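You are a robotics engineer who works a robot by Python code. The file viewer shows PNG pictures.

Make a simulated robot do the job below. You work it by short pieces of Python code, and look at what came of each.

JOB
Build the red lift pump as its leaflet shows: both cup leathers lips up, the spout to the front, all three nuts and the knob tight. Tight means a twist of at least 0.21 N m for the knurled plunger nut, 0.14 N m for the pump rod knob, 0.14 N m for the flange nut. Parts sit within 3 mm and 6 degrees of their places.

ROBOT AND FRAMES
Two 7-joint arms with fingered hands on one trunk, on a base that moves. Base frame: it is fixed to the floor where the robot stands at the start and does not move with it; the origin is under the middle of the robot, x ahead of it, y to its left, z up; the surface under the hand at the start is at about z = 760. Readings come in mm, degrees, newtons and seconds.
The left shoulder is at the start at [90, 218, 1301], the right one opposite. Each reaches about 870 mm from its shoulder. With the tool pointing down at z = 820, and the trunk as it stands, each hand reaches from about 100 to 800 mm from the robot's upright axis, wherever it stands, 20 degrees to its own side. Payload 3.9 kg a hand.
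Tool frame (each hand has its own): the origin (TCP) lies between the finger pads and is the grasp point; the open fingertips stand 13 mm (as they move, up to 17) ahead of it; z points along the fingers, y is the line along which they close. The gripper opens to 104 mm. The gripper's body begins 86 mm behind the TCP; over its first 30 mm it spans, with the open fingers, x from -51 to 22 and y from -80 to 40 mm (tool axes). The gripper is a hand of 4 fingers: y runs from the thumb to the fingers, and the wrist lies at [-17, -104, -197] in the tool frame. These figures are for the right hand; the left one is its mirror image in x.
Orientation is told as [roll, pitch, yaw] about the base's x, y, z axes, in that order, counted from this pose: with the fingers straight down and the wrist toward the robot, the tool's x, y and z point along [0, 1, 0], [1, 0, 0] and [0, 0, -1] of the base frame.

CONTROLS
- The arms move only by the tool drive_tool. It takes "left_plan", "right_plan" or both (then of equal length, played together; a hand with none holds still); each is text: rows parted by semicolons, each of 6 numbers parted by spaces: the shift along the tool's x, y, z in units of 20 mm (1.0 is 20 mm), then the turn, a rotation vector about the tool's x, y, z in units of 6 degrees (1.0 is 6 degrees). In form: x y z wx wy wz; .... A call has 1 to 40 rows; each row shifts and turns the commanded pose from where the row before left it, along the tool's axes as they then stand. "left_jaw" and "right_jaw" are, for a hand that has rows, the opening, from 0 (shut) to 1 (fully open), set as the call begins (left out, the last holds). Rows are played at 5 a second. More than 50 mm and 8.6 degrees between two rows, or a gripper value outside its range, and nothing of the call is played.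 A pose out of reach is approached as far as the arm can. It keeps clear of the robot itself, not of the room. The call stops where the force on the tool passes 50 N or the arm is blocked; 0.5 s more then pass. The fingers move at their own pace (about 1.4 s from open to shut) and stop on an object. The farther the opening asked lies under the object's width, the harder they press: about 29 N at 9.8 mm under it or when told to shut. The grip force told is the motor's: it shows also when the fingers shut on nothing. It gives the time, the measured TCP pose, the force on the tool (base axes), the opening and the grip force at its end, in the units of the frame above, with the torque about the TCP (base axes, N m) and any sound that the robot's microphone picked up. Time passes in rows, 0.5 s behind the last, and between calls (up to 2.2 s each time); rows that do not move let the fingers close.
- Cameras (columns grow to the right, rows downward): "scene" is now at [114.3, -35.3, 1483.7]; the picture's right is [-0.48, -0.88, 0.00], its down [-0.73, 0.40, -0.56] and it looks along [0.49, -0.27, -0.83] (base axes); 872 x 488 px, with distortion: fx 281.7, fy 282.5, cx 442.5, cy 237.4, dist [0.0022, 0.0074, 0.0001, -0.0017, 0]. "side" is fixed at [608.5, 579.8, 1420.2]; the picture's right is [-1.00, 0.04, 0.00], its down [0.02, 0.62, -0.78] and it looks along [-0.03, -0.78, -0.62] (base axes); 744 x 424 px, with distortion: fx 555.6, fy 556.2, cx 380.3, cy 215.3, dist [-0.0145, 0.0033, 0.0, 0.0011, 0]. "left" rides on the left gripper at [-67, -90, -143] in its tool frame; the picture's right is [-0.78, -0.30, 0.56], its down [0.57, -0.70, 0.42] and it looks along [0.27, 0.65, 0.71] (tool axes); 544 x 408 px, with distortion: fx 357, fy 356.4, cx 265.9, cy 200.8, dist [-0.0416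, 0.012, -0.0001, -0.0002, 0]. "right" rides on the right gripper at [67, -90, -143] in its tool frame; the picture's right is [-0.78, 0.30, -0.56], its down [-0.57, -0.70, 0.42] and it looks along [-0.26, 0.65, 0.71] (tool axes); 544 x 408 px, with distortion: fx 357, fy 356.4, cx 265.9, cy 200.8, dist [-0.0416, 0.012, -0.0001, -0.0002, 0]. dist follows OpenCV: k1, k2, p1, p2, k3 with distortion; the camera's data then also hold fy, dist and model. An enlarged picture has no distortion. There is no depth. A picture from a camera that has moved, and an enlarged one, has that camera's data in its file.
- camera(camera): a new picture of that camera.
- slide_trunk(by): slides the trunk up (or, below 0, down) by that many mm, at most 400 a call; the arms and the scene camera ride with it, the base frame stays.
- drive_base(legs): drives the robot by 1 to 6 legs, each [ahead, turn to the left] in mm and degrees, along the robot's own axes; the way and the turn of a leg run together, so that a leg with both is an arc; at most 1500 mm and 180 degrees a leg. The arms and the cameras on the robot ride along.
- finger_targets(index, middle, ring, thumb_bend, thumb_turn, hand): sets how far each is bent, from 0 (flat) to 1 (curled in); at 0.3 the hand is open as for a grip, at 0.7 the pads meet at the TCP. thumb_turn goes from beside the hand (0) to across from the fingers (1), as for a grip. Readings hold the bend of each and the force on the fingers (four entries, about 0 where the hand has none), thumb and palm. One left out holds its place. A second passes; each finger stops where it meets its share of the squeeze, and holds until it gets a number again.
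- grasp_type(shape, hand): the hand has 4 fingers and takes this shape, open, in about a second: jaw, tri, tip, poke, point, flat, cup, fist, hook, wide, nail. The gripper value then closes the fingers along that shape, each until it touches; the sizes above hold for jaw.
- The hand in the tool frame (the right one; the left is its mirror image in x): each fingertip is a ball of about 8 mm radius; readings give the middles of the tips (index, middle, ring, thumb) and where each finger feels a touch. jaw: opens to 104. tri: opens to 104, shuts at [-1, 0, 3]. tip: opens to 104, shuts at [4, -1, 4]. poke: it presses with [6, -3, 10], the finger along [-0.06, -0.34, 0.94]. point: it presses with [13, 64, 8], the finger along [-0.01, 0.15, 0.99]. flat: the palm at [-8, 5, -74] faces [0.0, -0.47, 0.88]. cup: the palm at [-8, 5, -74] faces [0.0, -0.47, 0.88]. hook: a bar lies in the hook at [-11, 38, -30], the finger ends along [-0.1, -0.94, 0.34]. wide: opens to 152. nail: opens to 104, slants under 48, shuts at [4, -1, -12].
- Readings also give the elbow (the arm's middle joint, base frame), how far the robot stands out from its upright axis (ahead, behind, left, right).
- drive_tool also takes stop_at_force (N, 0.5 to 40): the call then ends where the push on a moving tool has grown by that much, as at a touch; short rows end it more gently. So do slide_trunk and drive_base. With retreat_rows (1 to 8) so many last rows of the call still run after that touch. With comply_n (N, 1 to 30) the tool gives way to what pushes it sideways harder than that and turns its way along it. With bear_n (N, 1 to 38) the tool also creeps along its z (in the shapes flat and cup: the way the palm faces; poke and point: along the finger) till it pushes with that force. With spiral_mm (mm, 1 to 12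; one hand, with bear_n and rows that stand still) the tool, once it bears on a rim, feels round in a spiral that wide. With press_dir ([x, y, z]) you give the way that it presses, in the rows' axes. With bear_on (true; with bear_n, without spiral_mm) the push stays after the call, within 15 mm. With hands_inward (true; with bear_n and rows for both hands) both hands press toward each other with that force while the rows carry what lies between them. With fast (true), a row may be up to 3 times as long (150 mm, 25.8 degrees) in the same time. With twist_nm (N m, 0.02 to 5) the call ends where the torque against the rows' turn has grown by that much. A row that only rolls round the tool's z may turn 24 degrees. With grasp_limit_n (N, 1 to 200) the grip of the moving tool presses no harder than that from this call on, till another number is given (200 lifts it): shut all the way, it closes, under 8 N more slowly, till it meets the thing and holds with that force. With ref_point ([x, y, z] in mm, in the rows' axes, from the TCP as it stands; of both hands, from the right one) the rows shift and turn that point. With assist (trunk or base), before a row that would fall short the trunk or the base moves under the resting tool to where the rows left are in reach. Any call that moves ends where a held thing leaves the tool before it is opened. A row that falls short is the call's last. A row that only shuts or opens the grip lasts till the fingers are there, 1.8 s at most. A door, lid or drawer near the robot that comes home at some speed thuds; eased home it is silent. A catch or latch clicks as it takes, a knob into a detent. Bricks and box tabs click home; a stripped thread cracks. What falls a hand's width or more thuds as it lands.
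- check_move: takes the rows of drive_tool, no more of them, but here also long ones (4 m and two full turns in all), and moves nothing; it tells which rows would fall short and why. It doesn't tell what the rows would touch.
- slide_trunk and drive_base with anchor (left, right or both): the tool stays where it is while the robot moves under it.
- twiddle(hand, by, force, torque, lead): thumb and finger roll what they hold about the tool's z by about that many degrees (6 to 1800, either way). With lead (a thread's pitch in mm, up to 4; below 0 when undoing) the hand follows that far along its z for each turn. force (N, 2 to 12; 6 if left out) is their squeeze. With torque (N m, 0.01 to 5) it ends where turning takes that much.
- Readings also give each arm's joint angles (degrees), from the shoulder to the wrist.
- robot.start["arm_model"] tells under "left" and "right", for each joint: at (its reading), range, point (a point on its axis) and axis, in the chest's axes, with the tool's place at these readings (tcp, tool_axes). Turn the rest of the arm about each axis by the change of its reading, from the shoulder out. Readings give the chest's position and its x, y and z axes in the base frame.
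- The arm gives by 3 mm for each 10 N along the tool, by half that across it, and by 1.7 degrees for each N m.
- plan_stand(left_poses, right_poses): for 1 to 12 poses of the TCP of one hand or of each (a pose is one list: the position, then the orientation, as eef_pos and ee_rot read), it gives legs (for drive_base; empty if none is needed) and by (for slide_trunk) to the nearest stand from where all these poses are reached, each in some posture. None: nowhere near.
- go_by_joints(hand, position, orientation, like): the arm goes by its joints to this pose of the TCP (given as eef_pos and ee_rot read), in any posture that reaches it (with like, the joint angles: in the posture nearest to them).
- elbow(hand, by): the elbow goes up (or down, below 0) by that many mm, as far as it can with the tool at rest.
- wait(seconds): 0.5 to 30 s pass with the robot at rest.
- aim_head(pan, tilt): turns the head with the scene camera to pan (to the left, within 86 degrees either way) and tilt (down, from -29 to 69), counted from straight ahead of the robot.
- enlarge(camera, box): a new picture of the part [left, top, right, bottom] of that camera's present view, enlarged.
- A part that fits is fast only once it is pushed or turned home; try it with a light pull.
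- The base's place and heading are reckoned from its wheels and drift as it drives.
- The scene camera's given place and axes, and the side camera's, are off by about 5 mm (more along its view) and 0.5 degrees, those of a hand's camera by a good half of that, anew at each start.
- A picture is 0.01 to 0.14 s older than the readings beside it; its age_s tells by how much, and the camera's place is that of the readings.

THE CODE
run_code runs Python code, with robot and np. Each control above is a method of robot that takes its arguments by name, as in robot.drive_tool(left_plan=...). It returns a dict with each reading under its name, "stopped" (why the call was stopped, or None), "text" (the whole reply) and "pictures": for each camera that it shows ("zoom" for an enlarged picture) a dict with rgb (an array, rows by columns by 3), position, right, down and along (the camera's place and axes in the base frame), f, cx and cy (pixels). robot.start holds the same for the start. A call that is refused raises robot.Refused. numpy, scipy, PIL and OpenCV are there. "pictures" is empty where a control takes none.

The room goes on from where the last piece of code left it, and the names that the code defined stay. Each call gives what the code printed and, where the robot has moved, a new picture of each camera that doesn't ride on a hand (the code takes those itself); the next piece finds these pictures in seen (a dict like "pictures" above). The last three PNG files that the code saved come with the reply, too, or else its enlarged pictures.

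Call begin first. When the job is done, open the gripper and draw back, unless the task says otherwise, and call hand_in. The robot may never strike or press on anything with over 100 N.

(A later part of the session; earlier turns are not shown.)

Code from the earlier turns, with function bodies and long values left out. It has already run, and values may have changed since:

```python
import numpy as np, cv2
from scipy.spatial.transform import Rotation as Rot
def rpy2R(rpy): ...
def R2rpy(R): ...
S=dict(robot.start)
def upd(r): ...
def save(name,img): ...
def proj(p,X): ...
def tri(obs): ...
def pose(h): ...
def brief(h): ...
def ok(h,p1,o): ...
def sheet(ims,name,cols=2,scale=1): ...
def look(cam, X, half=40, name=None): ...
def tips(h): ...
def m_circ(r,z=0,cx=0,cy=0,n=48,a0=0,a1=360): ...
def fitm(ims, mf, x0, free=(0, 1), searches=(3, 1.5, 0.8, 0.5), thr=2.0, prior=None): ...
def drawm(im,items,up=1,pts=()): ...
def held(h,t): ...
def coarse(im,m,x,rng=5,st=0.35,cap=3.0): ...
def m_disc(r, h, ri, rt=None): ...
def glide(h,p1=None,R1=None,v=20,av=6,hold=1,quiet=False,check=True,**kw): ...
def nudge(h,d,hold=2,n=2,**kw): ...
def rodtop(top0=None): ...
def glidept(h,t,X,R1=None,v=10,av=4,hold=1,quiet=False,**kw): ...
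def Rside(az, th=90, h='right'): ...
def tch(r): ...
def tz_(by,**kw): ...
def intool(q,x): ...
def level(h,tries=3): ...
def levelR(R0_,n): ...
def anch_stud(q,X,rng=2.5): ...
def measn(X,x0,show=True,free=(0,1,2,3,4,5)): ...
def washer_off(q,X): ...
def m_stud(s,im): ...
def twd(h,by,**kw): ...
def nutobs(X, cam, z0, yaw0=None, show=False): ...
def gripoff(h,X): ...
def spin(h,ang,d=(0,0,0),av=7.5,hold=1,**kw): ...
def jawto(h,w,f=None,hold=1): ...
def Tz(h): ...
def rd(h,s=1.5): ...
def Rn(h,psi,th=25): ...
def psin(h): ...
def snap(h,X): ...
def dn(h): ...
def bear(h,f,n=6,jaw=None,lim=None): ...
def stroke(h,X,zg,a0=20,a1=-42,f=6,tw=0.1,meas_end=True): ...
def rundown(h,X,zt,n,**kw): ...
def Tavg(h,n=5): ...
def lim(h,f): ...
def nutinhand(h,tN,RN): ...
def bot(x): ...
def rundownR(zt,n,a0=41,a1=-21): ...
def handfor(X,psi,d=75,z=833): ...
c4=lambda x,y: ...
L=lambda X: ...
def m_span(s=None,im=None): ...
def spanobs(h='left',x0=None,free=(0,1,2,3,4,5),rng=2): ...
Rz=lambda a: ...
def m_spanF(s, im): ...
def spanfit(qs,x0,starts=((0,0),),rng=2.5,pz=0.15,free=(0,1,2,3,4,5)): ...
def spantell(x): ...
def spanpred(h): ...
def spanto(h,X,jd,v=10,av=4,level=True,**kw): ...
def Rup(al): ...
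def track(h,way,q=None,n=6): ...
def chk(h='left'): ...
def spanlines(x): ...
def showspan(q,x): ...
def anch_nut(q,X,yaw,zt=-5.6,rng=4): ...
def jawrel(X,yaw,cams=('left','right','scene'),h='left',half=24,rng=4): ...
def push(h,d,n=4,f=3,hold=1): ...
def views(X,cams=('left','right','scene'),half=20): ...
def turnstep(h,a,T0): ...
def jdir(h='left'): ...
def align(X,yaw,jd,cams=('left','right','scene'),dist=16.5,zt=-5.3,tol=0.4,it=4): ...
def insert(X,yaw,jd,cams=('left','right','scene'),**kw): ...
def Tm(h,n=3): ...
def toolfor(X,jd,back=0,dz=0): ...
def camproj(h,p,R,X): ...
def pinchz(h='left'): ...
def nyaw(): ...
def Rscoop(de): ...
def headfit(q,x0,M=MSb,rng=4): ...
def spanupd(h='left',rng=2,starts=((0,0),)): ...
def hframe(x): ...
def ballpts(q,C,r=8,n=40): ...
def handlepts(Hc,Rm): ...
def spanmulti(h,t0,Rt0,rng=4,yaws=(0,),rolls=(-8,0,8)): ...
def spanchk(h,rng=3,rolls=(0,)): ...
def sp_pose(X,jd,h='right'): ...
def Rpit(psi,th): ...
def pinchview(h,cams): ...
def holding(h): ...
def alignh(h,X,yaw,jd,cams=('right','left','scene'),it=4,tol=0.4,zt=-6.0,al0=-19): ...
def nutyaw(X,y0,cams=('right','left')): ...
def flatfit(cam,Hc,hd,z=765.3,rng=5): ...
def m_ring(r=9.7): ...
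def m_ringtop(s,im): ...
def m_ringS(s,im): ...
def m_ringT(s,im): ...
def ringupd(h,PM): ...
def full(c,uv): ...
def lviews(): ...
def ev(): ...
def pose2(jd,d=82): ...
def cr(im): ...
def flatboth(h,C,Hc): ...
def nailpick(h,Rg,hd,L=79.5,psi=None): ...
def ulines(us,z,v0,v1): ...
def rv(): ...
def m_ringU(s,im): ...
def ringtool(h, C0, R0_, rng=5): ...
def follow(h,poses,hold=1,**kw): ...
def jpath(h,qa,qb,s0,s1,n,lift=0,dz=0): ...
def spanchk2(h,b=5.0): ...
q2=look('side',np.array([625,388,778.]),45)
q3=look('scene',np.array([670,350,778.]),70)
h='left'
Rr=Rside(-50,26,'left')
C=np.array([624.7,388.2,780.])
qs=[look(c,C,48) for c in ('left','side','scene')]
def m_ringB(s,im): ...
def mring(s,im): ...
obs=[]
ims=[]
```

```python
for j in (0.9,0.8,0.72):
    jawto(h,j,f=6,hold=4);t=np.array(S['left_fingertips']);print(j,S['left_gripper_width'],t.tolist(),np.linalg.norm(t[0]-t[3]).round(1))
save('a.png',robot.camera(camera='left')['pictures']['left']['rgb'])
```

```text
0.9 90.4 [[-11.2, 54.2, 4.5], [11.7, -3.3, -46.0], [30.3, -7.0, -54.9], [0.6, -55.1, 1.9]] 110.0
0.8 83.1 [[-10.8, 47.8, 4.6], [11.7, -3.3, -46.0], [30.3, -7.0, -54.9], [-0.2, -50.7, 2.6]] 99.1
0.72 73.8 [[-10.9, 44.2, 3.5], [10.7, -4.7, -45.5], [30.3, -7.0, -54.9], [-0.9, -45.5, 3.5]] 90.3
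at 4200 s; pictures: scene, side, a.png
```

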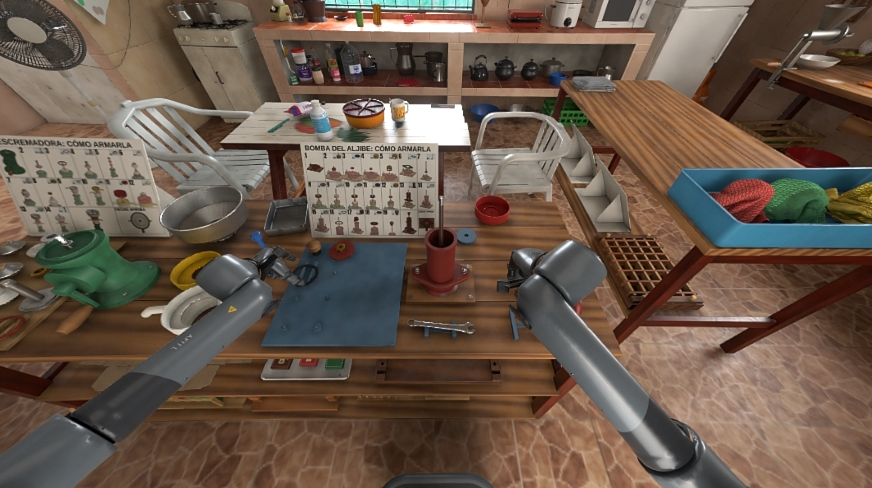

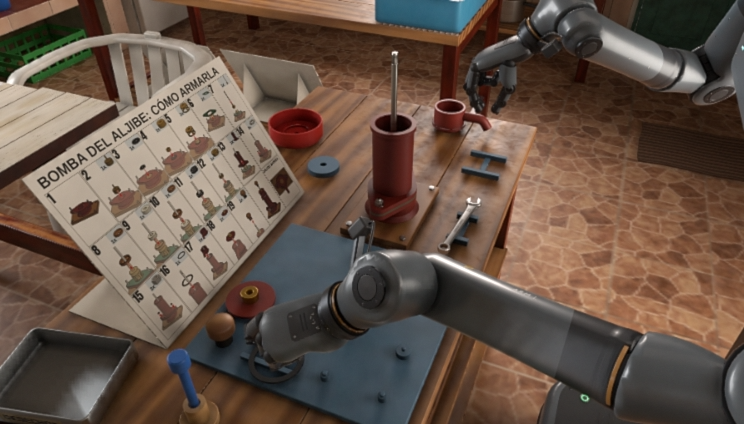

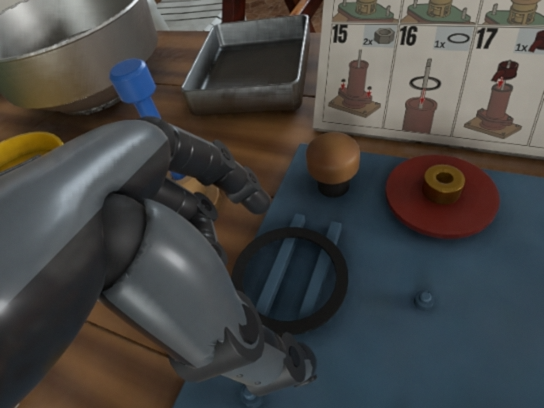

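```python
def pinchframe(a,b):
    e=(np.array(a)-np.array(b));e=e/np.linalg.norm(e);z=np.array([0,0,1.]);z=z-e*(e@z);z/=np.linalg.norm(z);return np.c_[np.cross(e,z),e,z]
PF=pinchframe([-10.8,46,4],[-0.3,-47.2,3]);pm=np.array([-5.5,-0.6,3.5])
Rr=Rside(-50,26,'left')@PF.T
C=np.array([625,388.7,782.])
jawto(h,0.87,hold=3)
glidept(h,pm,C+[0,0,25],Rr,v=8,hold=2)
glidept(h,pm,C+[0,0,8],Rr,v=4,hold=2,stop_at_force=2)
print(tips(h).round(1))
q=look('left',C,55);x,n,m=fitm([q],mring,coarse(q,mring,np.r_[C,0,0,0,38.8,3,31],4),free=(0,1),searches=(1.2,.8,.5,.3));print(x[:3].round(1),n,m)
q4=look('side',C,55)
sheet([drawm(q,[(mring,x)]),q4['rgb']],'a.png',2)
```

```text
at [623.2 387.3 807.3] F [0.1 0.1 0. ] [7.8, 46.0, -23.7, 88.4, 16.0, -45.8, 87.6] 
  at [626.6 389.3 791.2] F [ 0.1 -0.   0.1] [8.9, 45.1, -25.6, 84.6, 15.0, -43.0, 88.5] 
[[666.9 423.  791.5]
 [598.7 412.2 828.3]
 [581.5 425.6 828.3]
 [586.1 354.5 790.7]]
[625.7 389.9 782. ] 50 0.2
at 4205 s; pictures: scene, side, a.png
```

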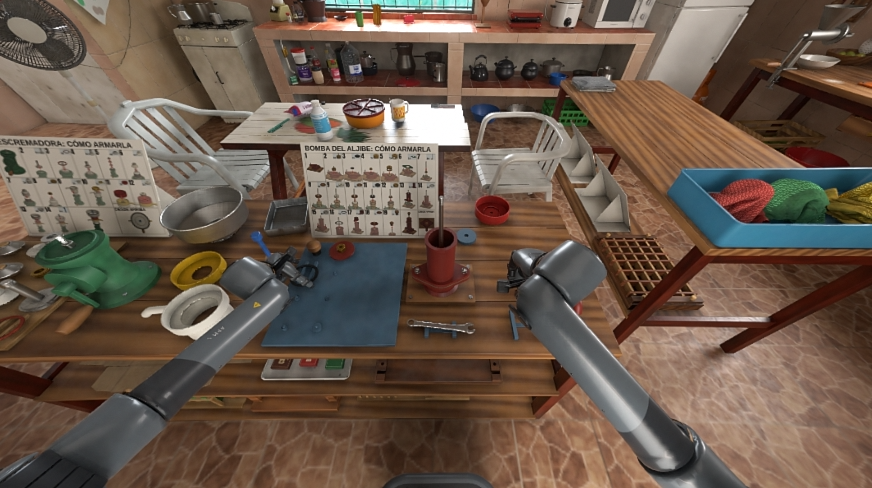

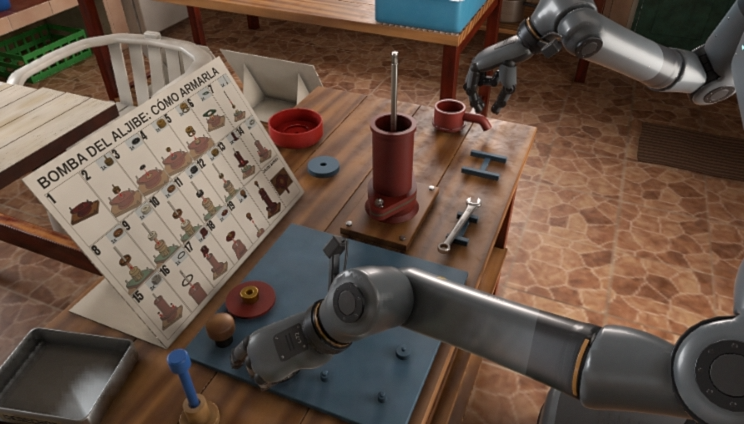

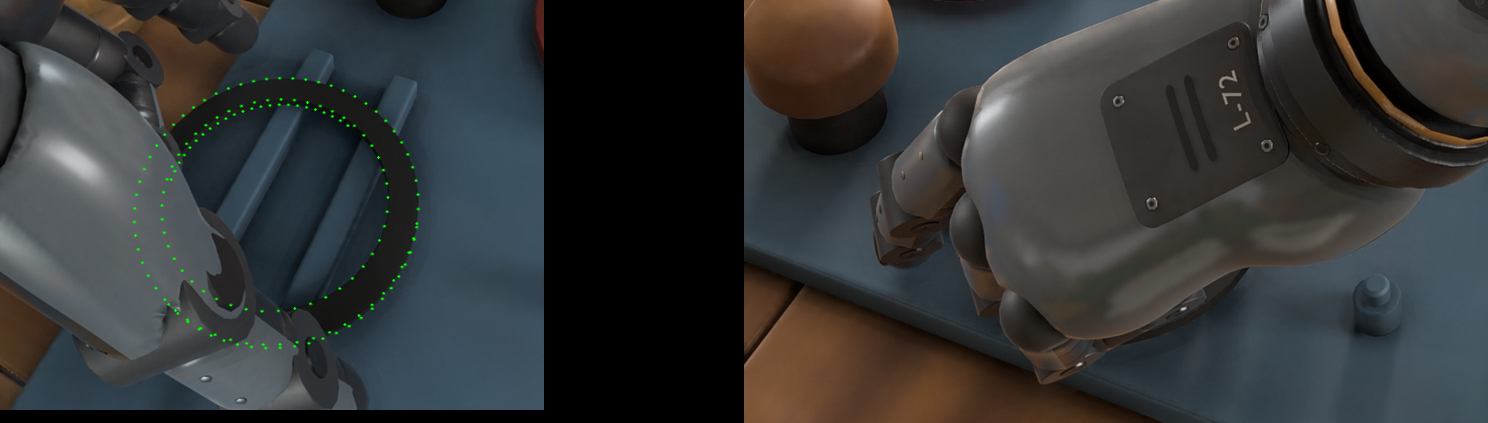

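```python
r=push(h,[-0.8,0.4,-11.5],n=12,f=1.5)
print(tips(h).round(1),tch(S))
q=look('left',C,55);q4=look('scene',C,55)
sheet([drawm(q,[(mring,x)]),q4['rgb']],'a.png',2)
```

```text
left p [619.  394.  779.8] rpy [-25.9   2.2  46.2] F [-0.5 -0.2  0.2] T [0.03 0.   0.02] w 89.6 gf 0.0 ff [0.1, 0.0, 0.1, 0.1, 0.1, 0.0] stop: None
[[663.5 422.8 779.3]
 [595.4 412.  816.2]
 [578.1 425.4 816.2]
 [582.7 354.3 778.7]] []
at 4208 s; pictures: scene, side, a.png
```

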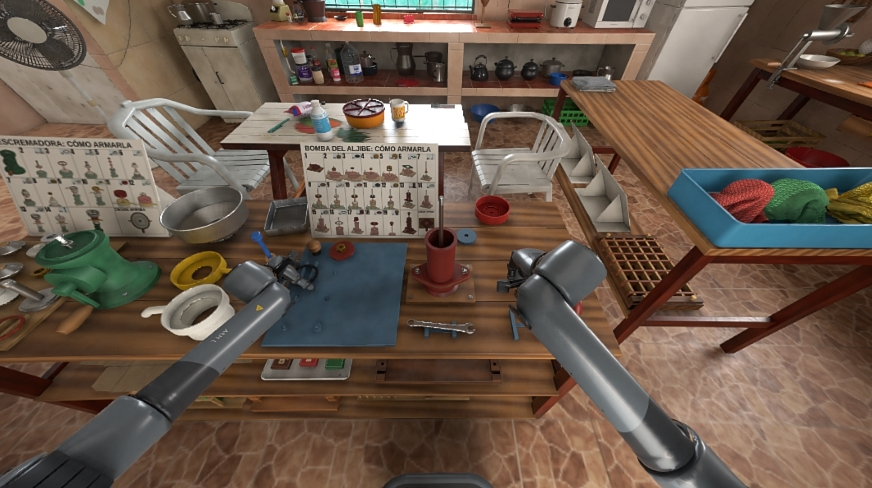

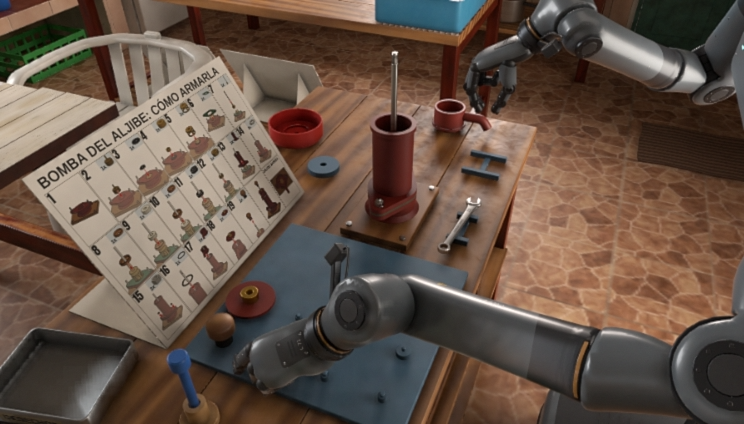

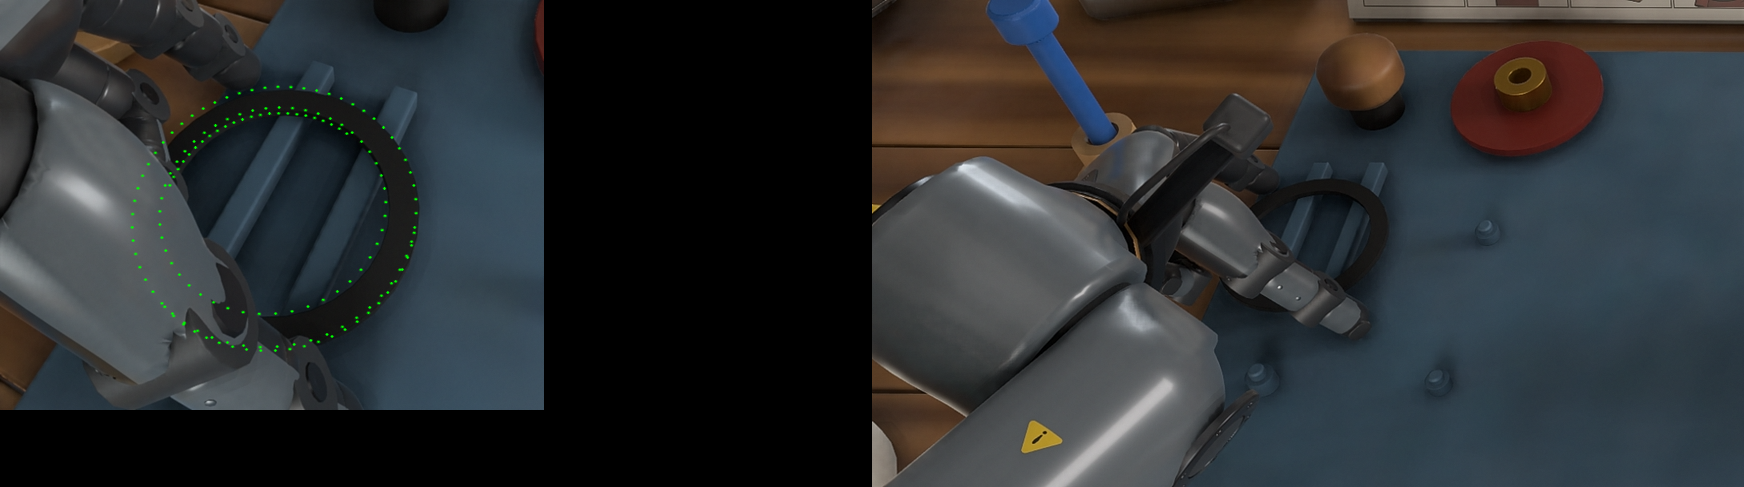

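```python
nudge(h,[1.3,0.5,0.6],hold=2,n=2);print(tips(h)[[0,3]].round(1))
jawto(h,0.6,f=4,hold=6);brief(h);print(tch(S));print(tips(h)[[0,3]].round(1))
q=look('left',C,55);x,n,m=fitm([q],mring,coarse(q,mring,np.r_[C,0,0,0,38.8,3,31],4),free=(0,1),searches=(1.2,.8,.5,.3));print(x[:3].round(1),n,m)
q4=look('scene',C,55)
sheet([drawm(q,[(mring,x)]),q4['rgb']],'a.png',2)
```

```text
[[667.4 422.8 780.4]
 [586.6 354.3 779.8]]
left p [621.3 396.8 780.7] rpy [-26.    2.3  46.1] F [-0.5 -0.3  0.9] T [-0.03  0.03  0.  ] w 71.2 gf 4.3 ff [4.0, 0.0, 0.0, 0.1, 4.8, 0.0] stop: None
['left_touch: [[-9.1, 36.9, 3.3], -, -, [0.0, -41.8, 4.4]]']
[[658.7 418.6 780.7]
 [589.6 362.2 779.7]]
[626.2 391.1 782. ] 63 0.15
at 4211 s; pictures: scene, side, a.png
```

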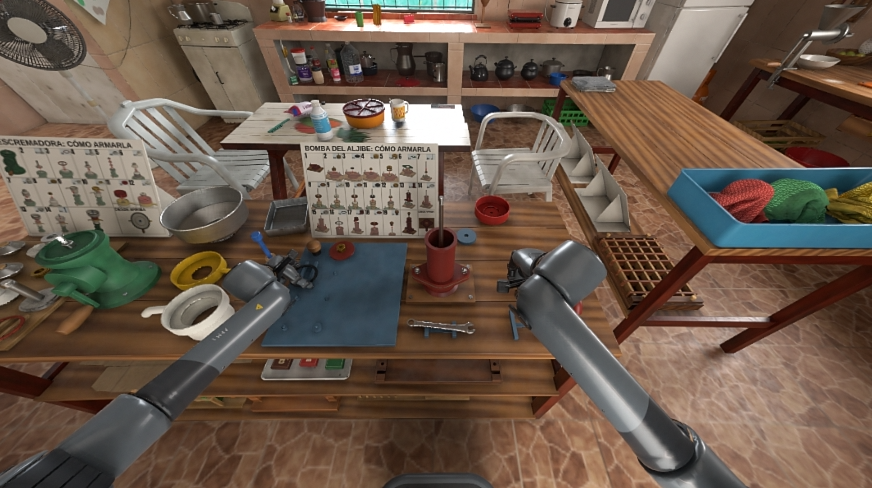

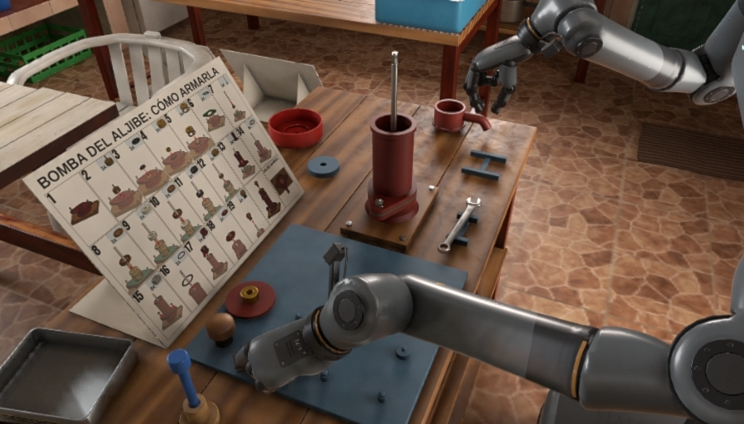

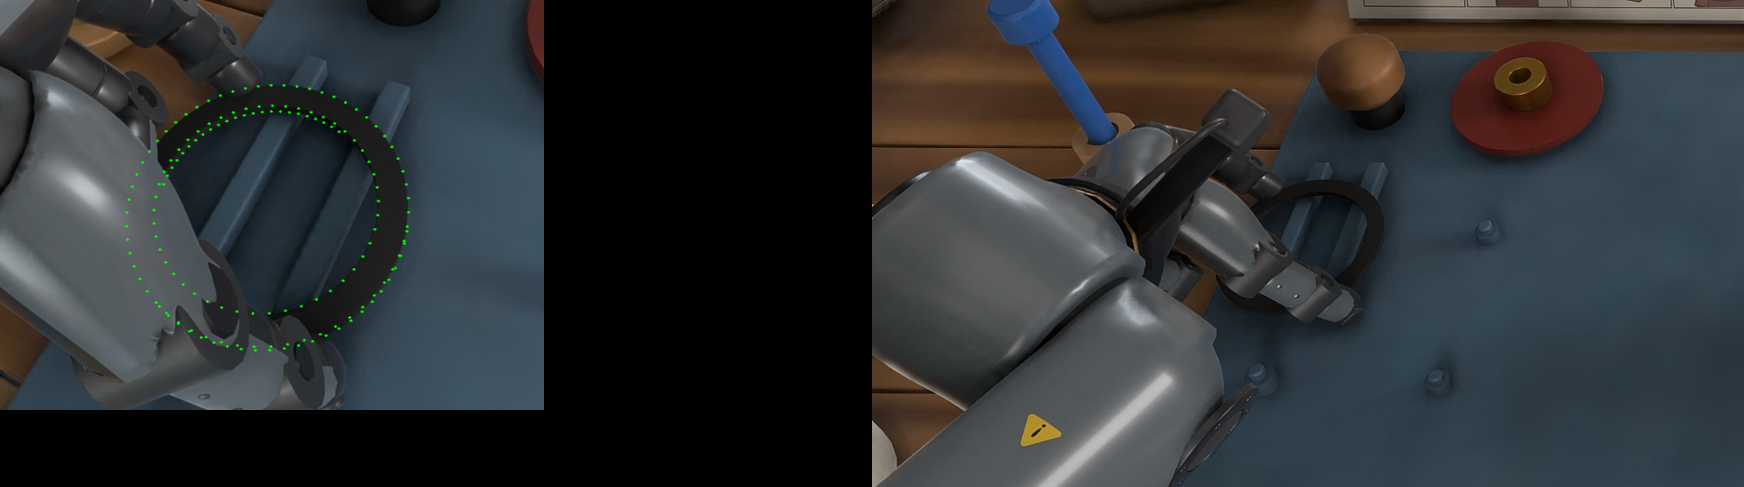

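```python
p,R=pose(h);ringT=R.T@(np.array([625.3,390.6,782.])-p);ringN=R.T@np.array([0,0,1.]);print(ringT,ringN)
glide(h,p+[0,0,25],v=3,hold=2);print(tch(S))
def ringnow(h,cams,rng=3,t=None,nrm=None,M=mring,sh=(38.8,3,31),half=52):
    X=held(h,ringT if t is None else t);M.at=X;R=pose(h)[1];n_=R@(ringN if nrm is None else nrm)
    rv=np.degrees(np.cross([0,0,1.],n_));obs=[];ims=[];xs=[]
    for c in cams:
        q=look(c,X,half);x0=coarse(q,M,np.r_[X,rv[:2],0,sh],rng)
        x,n,m=fitm([q],M,x0,free=(0,1,3,4),searches=(1.5,1,.6,.4));print('  ',c,x[:5].round(1),n,m);obs.append((q,proj(q,x[:3])));ims.append(drawm(q,[(M,x)]));xs.append(x)
    if len(cams)>1: Y,e=tri(obs);print('  tri',Y.round(1),e,'pred',X.round(1))
    else: Y=xs[0][:3]
    return Y,xs,ims
Y,xs,ims=ringnow(h,('left','scene'))
sheet(ims,'a.png',2)
```

```text
[-7.   -1.77  2.04] [-0.44 -0.04 -0.9 ]
left p [622.8 394.9 804.8] rpy [-25.9   2.2  46.2] F [-1.2 -0.8 -0.2] T [-0.03  0.02  0.03] w 72.6 gf 3.9 ff [4.0, 0.1, 0.0, 0.0, 4.0, 0.1] stop: None
['left_touch: [[-9.1, 37.5, 4.1], -, -, [-1.7, -40.3, 3.9]]']
   left [626.2 390.  806.1  -1.7  -1.2] 89 0.09
   scene [624.6 390.8 806.1  -1.5  -1.1] 92 0.08
  tri [626.6 391.4 804. ] [0.73, 0.73] pred [626.8 388.7 806.1]
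at 4214 s; pictures: scene, side, a.png
```

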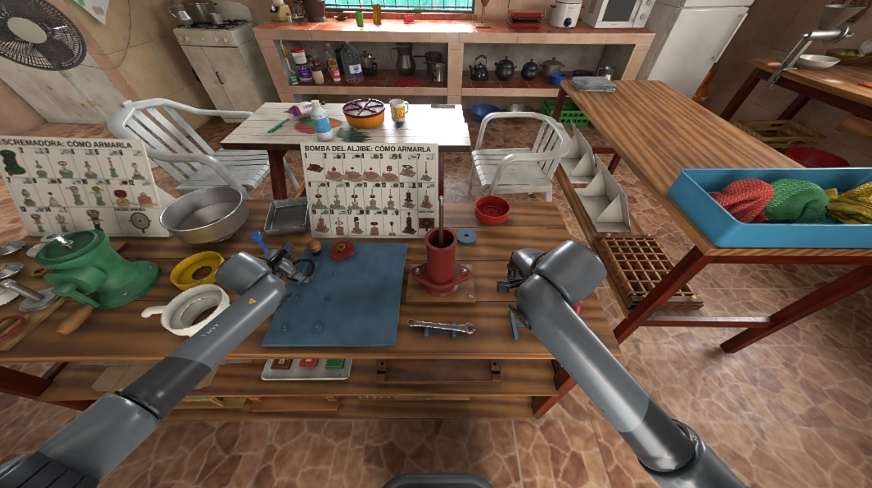

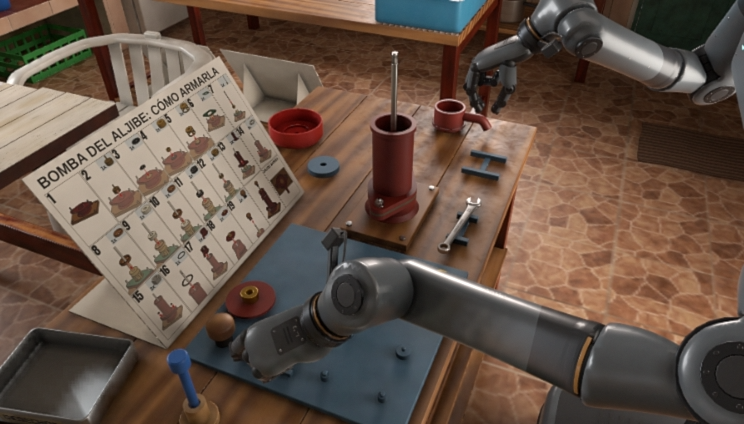

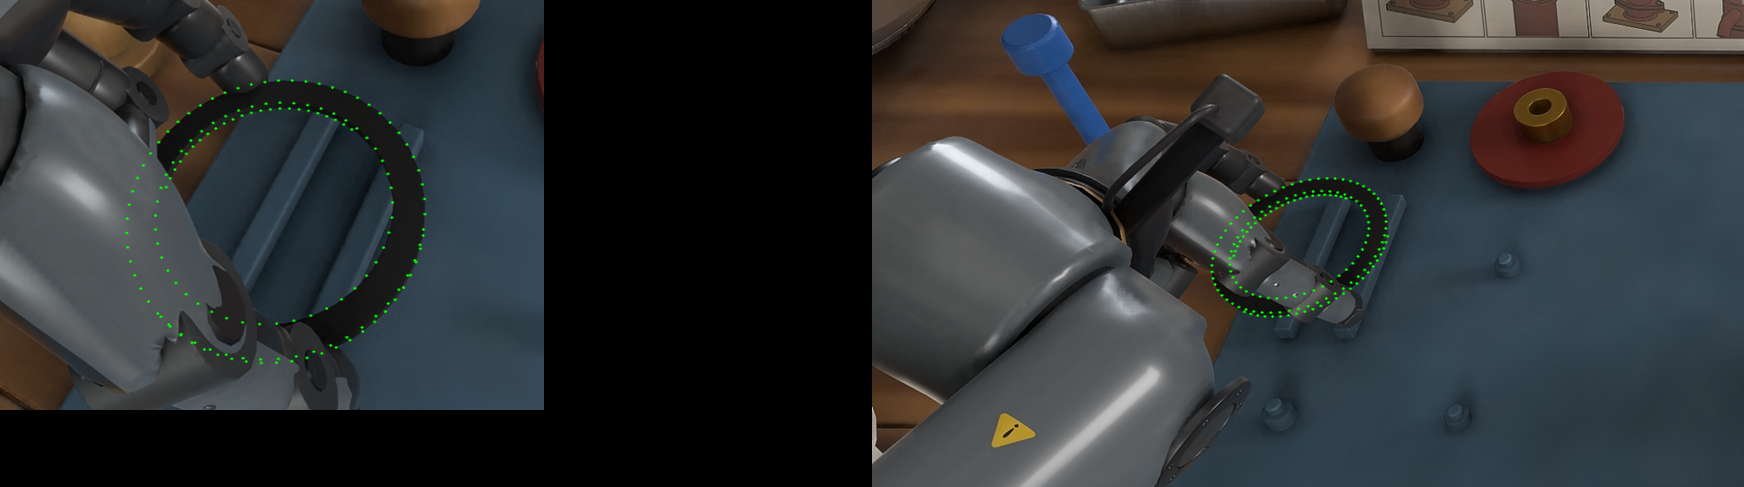

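```python
p,R=pose(h);glide(h,p+[-10,-30,30],v=6,hold=0)
tz_(110);brief(h);brief('right');print(S['chest position'])
CT=np.array([605.7,-3.9,955.2])
Rc=Rside(-90,26,'left')@PF.T
track(h,[((610,170,1000),Rc),((605,120,1105),Rc),((605,-4,1105),Rc),((605,-4,958),Rc)])
track('right',[((625,-250,1040),[0,0,85]),((625,-250,985),[0,0,85])])
print(camproj('right',np.array([625,-250,985.]),rpy2R([0,0,85]),CT),camproj('right',np.array([625,-250,985.]),rpy2R([0,0,85]),CT+[0,0,126]))
```

```text
left p [613.  366.5 835.8] rpy [-25.9   2.1  46.2] F [0.2 0.2 0. ] T [ 0.03  0.03 -0.01] w 70.7 gf 4.0 ff [4.5, 0.0, 0.1, 0.0, 4.4, 0.0] stop: None
left p [612.  364.6 945.1] rpy [-25.9   2.1  46.2] F [0.2 0.3 0.7] T [ 0.03  0.01 -0.01] w 70.7 gf 3.7 ff [4.4, 0.0, 0.0, 0.1, 4.4, 0.0] stop: None
right p [ 481.  -167.9 1041.1] rpy [-0.2 -0.2  0.1] F [-0.2  0.8  0.4] T [0.   0.04 0.02] w 15.5 gf 0.1 ff [0.1, 0.1, 0.0, 0.0, 0.0, 0.0] stop: None
[0.5, -0.4, 1349.9]
    0.5 [ 12.  51. -31. 103.  25. -50.  78.] 0.0 41 [ 150.  433. 1165.]
    1.0 [ 22.  51. -38. 106.  38. -49.  63.] 0.0 38 [ 193.  427. 1180.]
    0.5 [ 26.  51. -37. 111.  39. -57.  67.] 0.0 33 [ 208.  426. 1190.]
    1.0 [ 31.  51. -36. 116.  41. -65.  70.] 0.0 28 [ 228.  422. 1201.]
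    0.5 [ 36.  43. -42. 113.  34. -68.  76.] 0.0 31 [ 256.  387. 1189.]
    1.0 [ 41.  35. -47. 109.  29. -71.  80.] 0.0 35 [ 283.  346. 1183.]
    0.5 [ 36.  33. -52. 103.  23. -62.  81.] 0.0 41 [ 263.  342. 1161.]
    1.0 [ 32.  30. -55.  94.  17. -53.  82.] 0.0 50 [ 248.  330. 1141.]
    0.5 [ 14.  44. -17. 115.  54. -72.  -7.] 0.0 29 [ 168. -414. 1152.]
    1.0 [ 42.  43. -23.  74.  87. -87. -65.] 0.0 28 [ 281. -386. 1218.]
    0.5 [ 41.  42. -24.  71.  86. -85. -68.] 0.0 30 [ 281. -380. 1210.]
    1.0 [ 40.  40. -25.  68.  85. -83. -71.] 0.0 32 [ 281. -373. 1204.]
(array([290.1 ,  51.95]), array([ 550.32, -334.81, 1128.  ])) (array([393.05, -68.93]), array([ 550.32, -334.81, 1128.  ]))
at 4218 s; pictures: scene, side
```

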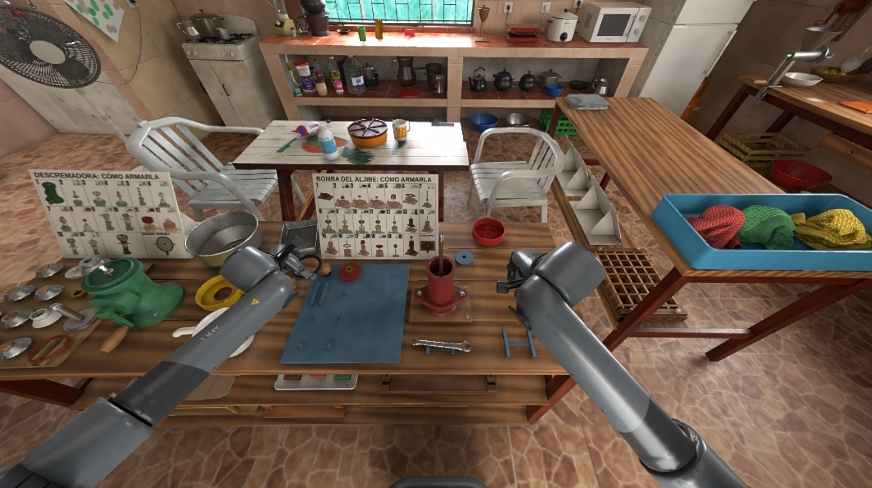

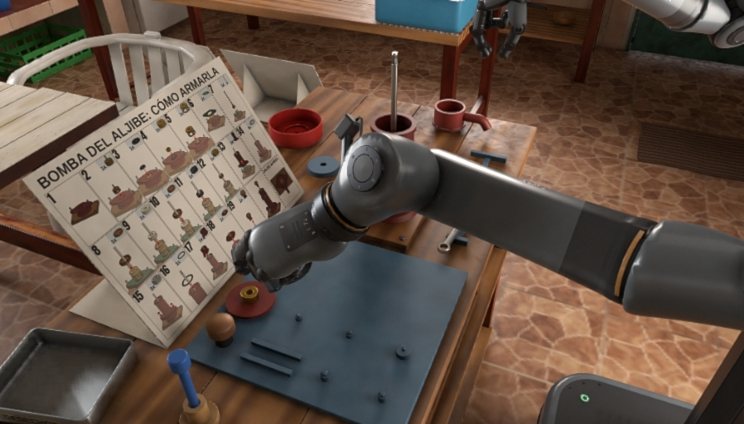

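```python
for pp,yy in [((640,-170,1030),75),((620,-150,1020),60),((600,-160,1020),50),((650,-195,1060),90)]:
    print(pp,yy,[camproj('right',np.array(pp,float),rpy2R([0,0,yy]),X)[0].round(0) for X in (CT,CT+[0,0,55],CT+[0,0,126])])
glide('right',(615,-175,1030),[0,0,62],v=20,hold=2)
p,R=pose(h);glide(h,(600,200,1000),Rside(-75,26,'left')@PF.T,v=10,av=2,hold=1)
def mcyltop(s,im):
    v=im['position']-CT;a=np.degrees(np.arctan2(v[1],v[0]))
    return np.vstack([m_circ(39.4,n=60),m_circ(31.6,n=48),m_circ(39.75,-8,n=24,a0=a-70,a1=a+70)])
ims=[];obs=[]
for c in ('right','scene','side'):
    q=look(c,CT,52);x,n,m=fitm([q],mcyltop,coarse(q,mcyltop,np.r_[CT,0,0,0],5),searches=(1.2,.8,.5,.3));print(c,x[:3].round(1),n,m);obs.append((q,proj(q,x[:3])));ims.append(drawm(q,[(mcyltop,x)]))
print(tri(obs));print(rodtop())
sheet(ims+[robot.camera(camera='right')['pictures']['right']['rgb']],'a.png',2)
```

```text
(640, -170, 1030) 75 [array([202., 106.]), array([232.,  62.]), array([288., -16.])]
(620, -150, 1020) 60 [array([180., 112.]), array([212.,  64.]), array([271., -27.])]
(600, -160, 1020) 50 [array([171., 101.]), array([201.,  51.]), array([258., -43.])]
(650, -195, 1060) 90 [array([230., 123.]), array([260.,  89.]), array([309.,  31.])]
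right p [ 614.5 -175.5 1030.3] rpy [ 0.5 -0.1 62. ] F [-0.1 -1.1  0.3] T [-0.01  0.03 -0.02] w 15.5 gf 0.0 ff [0.0, 0.0, 0.1, 0.0, 0.1, 0.0] stop: None
left p [601.5 201.  998.5] rpy [-25.6   2.2  21. ] F [-0.1 -1.1  0.1] T [-0.01 -0.03  0.  ] w 70.7 gf 3.8 ff [4.3, 0.0, 0.0, 0.0, 4.3, 0.1] stop: None
right [607.3  -4.4 955.2] 50 0.17
scene [605.4  -4.2 955.2] 48 0.2
side [604.2  -3.8 955.2] 32 0.12
(array([605.79,  -4.53, 954.96]), [1.45, 0.41, 1.29])
(array([ 588.12,   -4.18, 1090.04]), [4.94, 4.94])
at 4227 s; pictures: scene, side, a.png
```

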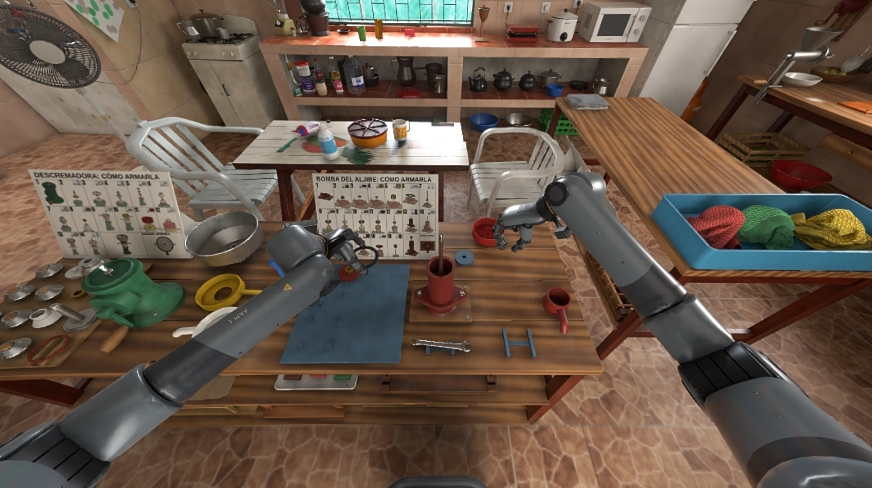

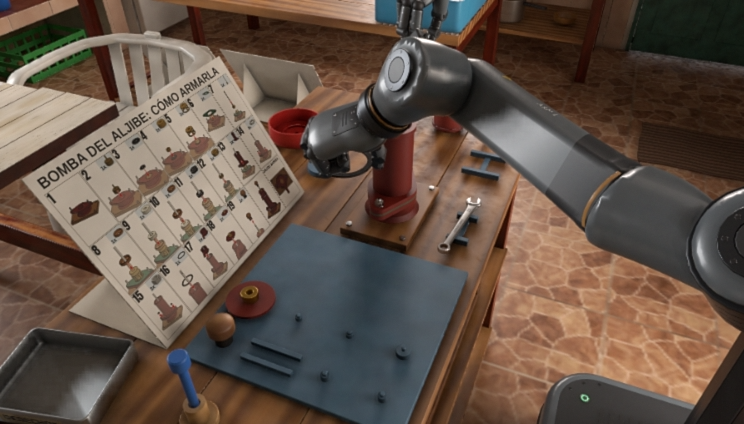

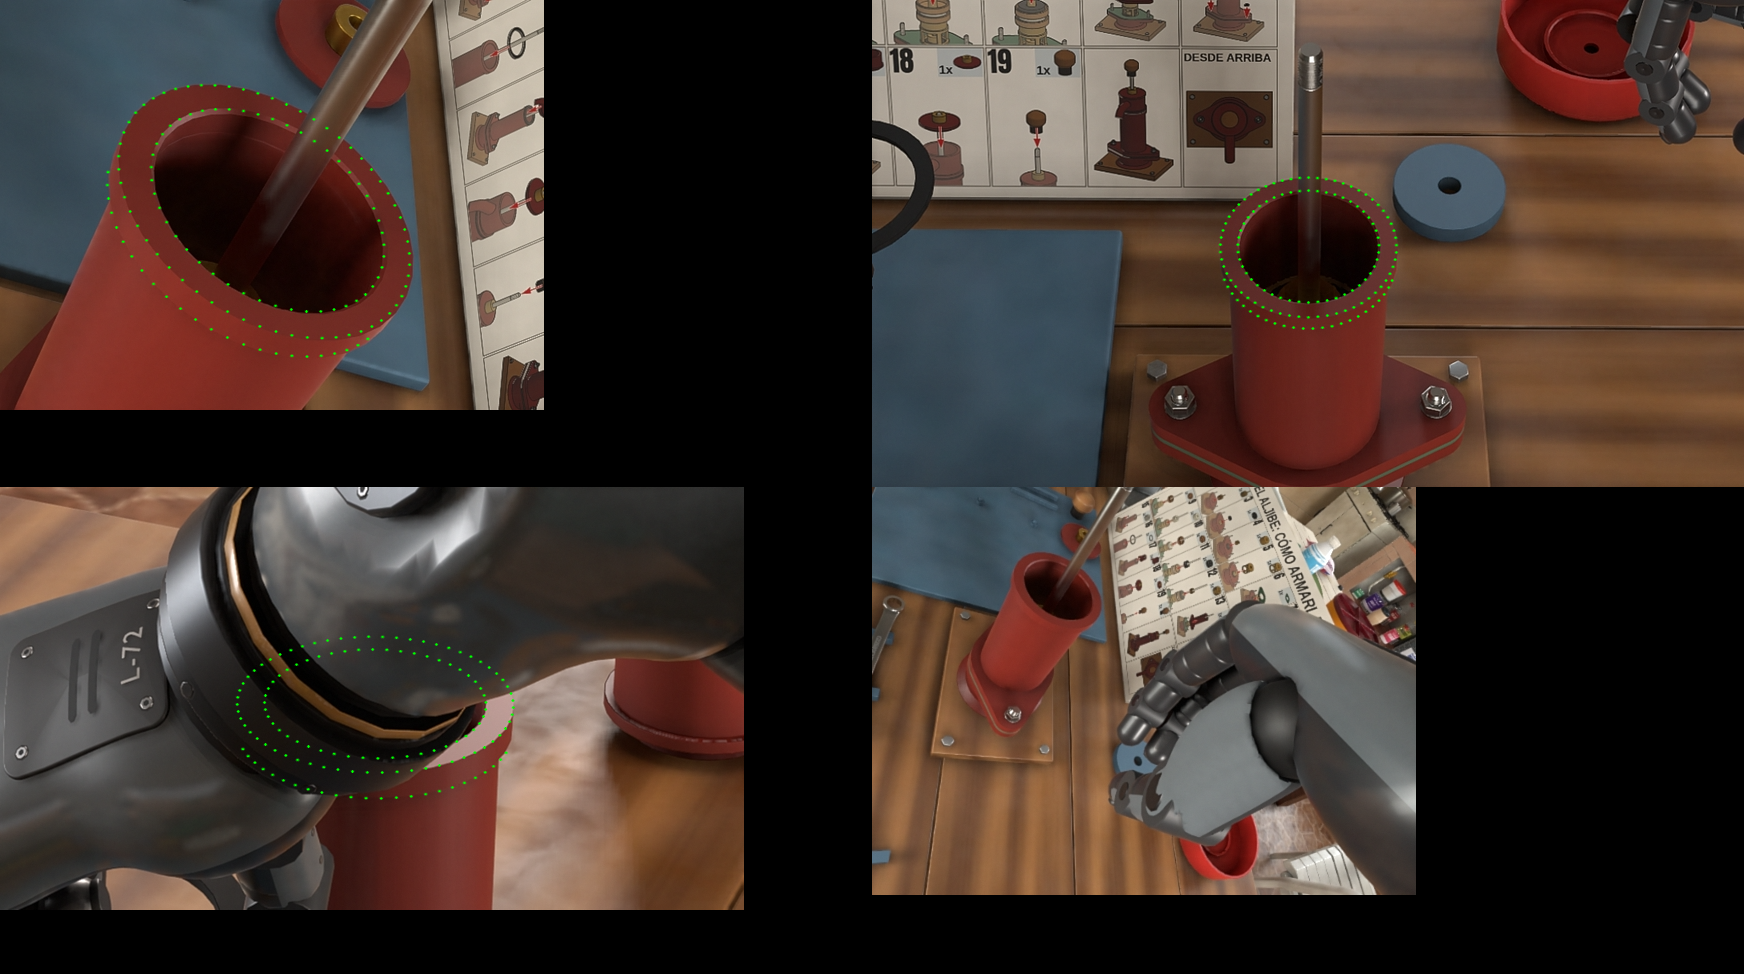

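```python
glide(h,(605,130,1108),Rc,v=10,av=2,hold=0)
glidept(h,ringT,CT+[0,0,150],Rc,v=8,hold=2);print(tch(S))
Y,xs,ims=ringnow(h,('left','scene'))
q=look('side',CT+[0,0,130],60)
sheet(ims+[q['rgb']],'a.png',2)
```

```text
left p [ 604.3  130.4 1108.4] rpy [-26.    2.3   6.2] F [-0.7  0.1  0. ] T [-0.02  0.    0.02] w 70.7 gf 4.3 ff [4.3, 0.0, 0.0, 0.1, 4.3, 0.1] stop: None
  at [ 603.5   -6.1 1104.8] F [ 0.2 -0.   0.3] [39.0, 34.2, -45.1, 109.3, 28.9, -71.6, 78.2] 
['left_touch: [[-9.6, 36.9, 3.4], -, -, [-1.3, -40.4, 3.6]]']
   left [ 603.7   -6.  1104.8   -1.7    0.5] 87 0.11
   scene [ 603.8   -3.6 1104.8   -1.8    0.6] 95 0.1
  tri [ 603.9   -4.8 1104.6] [1.19, 1.19] pred [ 603.5   -6.1 1104.8]
at 4237 s; pictures: scene, side, a.png
```

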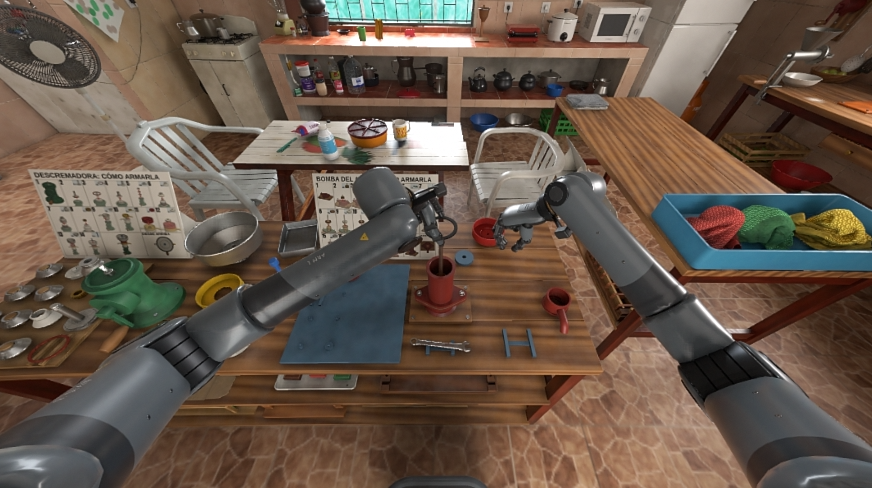

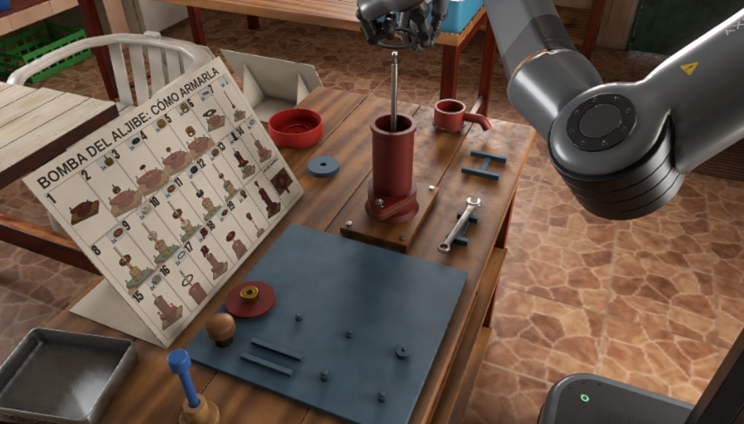

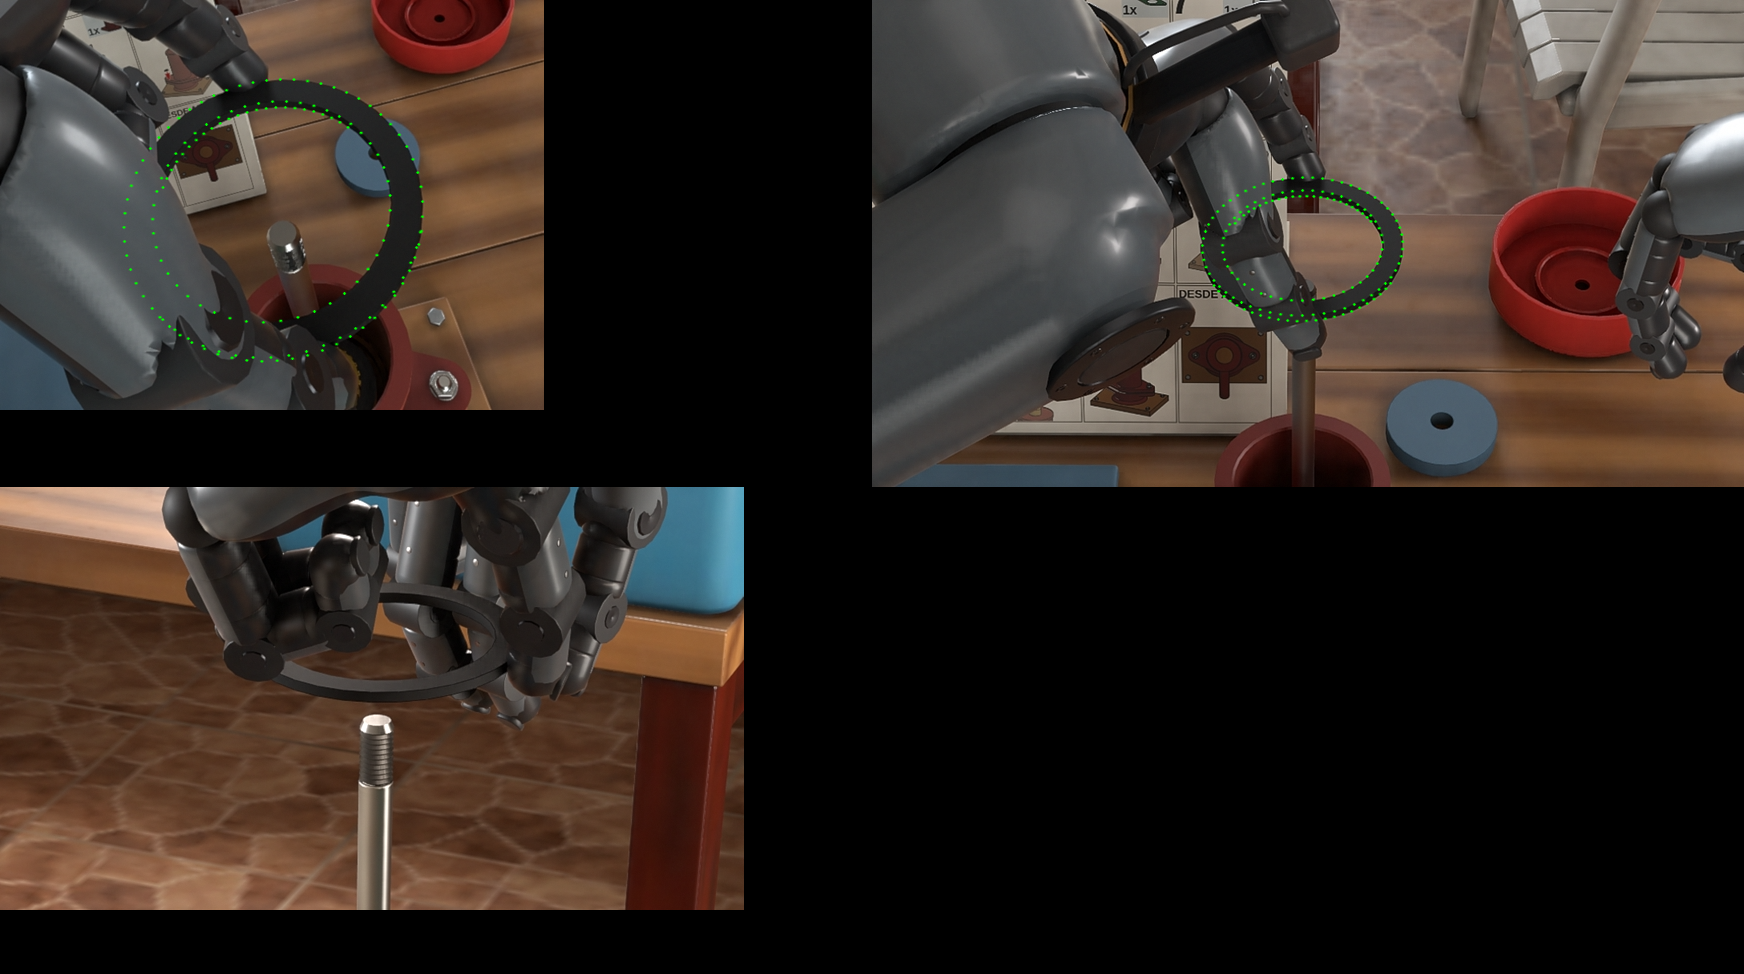

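```python
Rc2=Rot.from_euler('xy',[1.7,-0.5],degrees=True).as_matrix()@pose(h)[1]
r=glidept(h,ringT,CT+[0,0,70],Rc2,v=5,hold=1,stop_at_force=3)
if not r.get('stopped'): r=glidept(h,ringT,CT+[0,0,20],Rc2,v=4,hold=2,stop_at_force=3)
print(tch(S))
Y,xs,ims=ringnow(h,('left','right','scene'))
sheet(ims+[robot.camera(camera='left')['pictures']['left']['rgb']],'a.png',2)
```

```text
at [ 605.5   -4.  1027.5] F [ 0.3  0.3 -0.1] [34.4, 32.2, -50.4, 102.2, 21.3, -62.8, 78.9] 
  at [605.8  -4.3 974.7] F [-0.5  0.  -0.2] [31.6, 29.9, -52.5, 95.8, 17.6, -56.0, 78.3] 
['left_touch: [[-9.1, 36.8, 4.0], -, -, [-0.8, -39.9, 2.9]]']
   left [607.8  -2.8 974.7  -0.6  -0. ] 78 0.1
   right [607.8  -2.  974.7  -0.2   0.1] 134 0.07
   scene [604.8  -1.5 974.7  -0.3   0.3] 71 0.13
  tri [607.4  -2.  973.8] [1.09, 0.83, 1.54] pred [605.8  -4.3 974.7]
at 4247 s; pictures: scene, side, a.png
```

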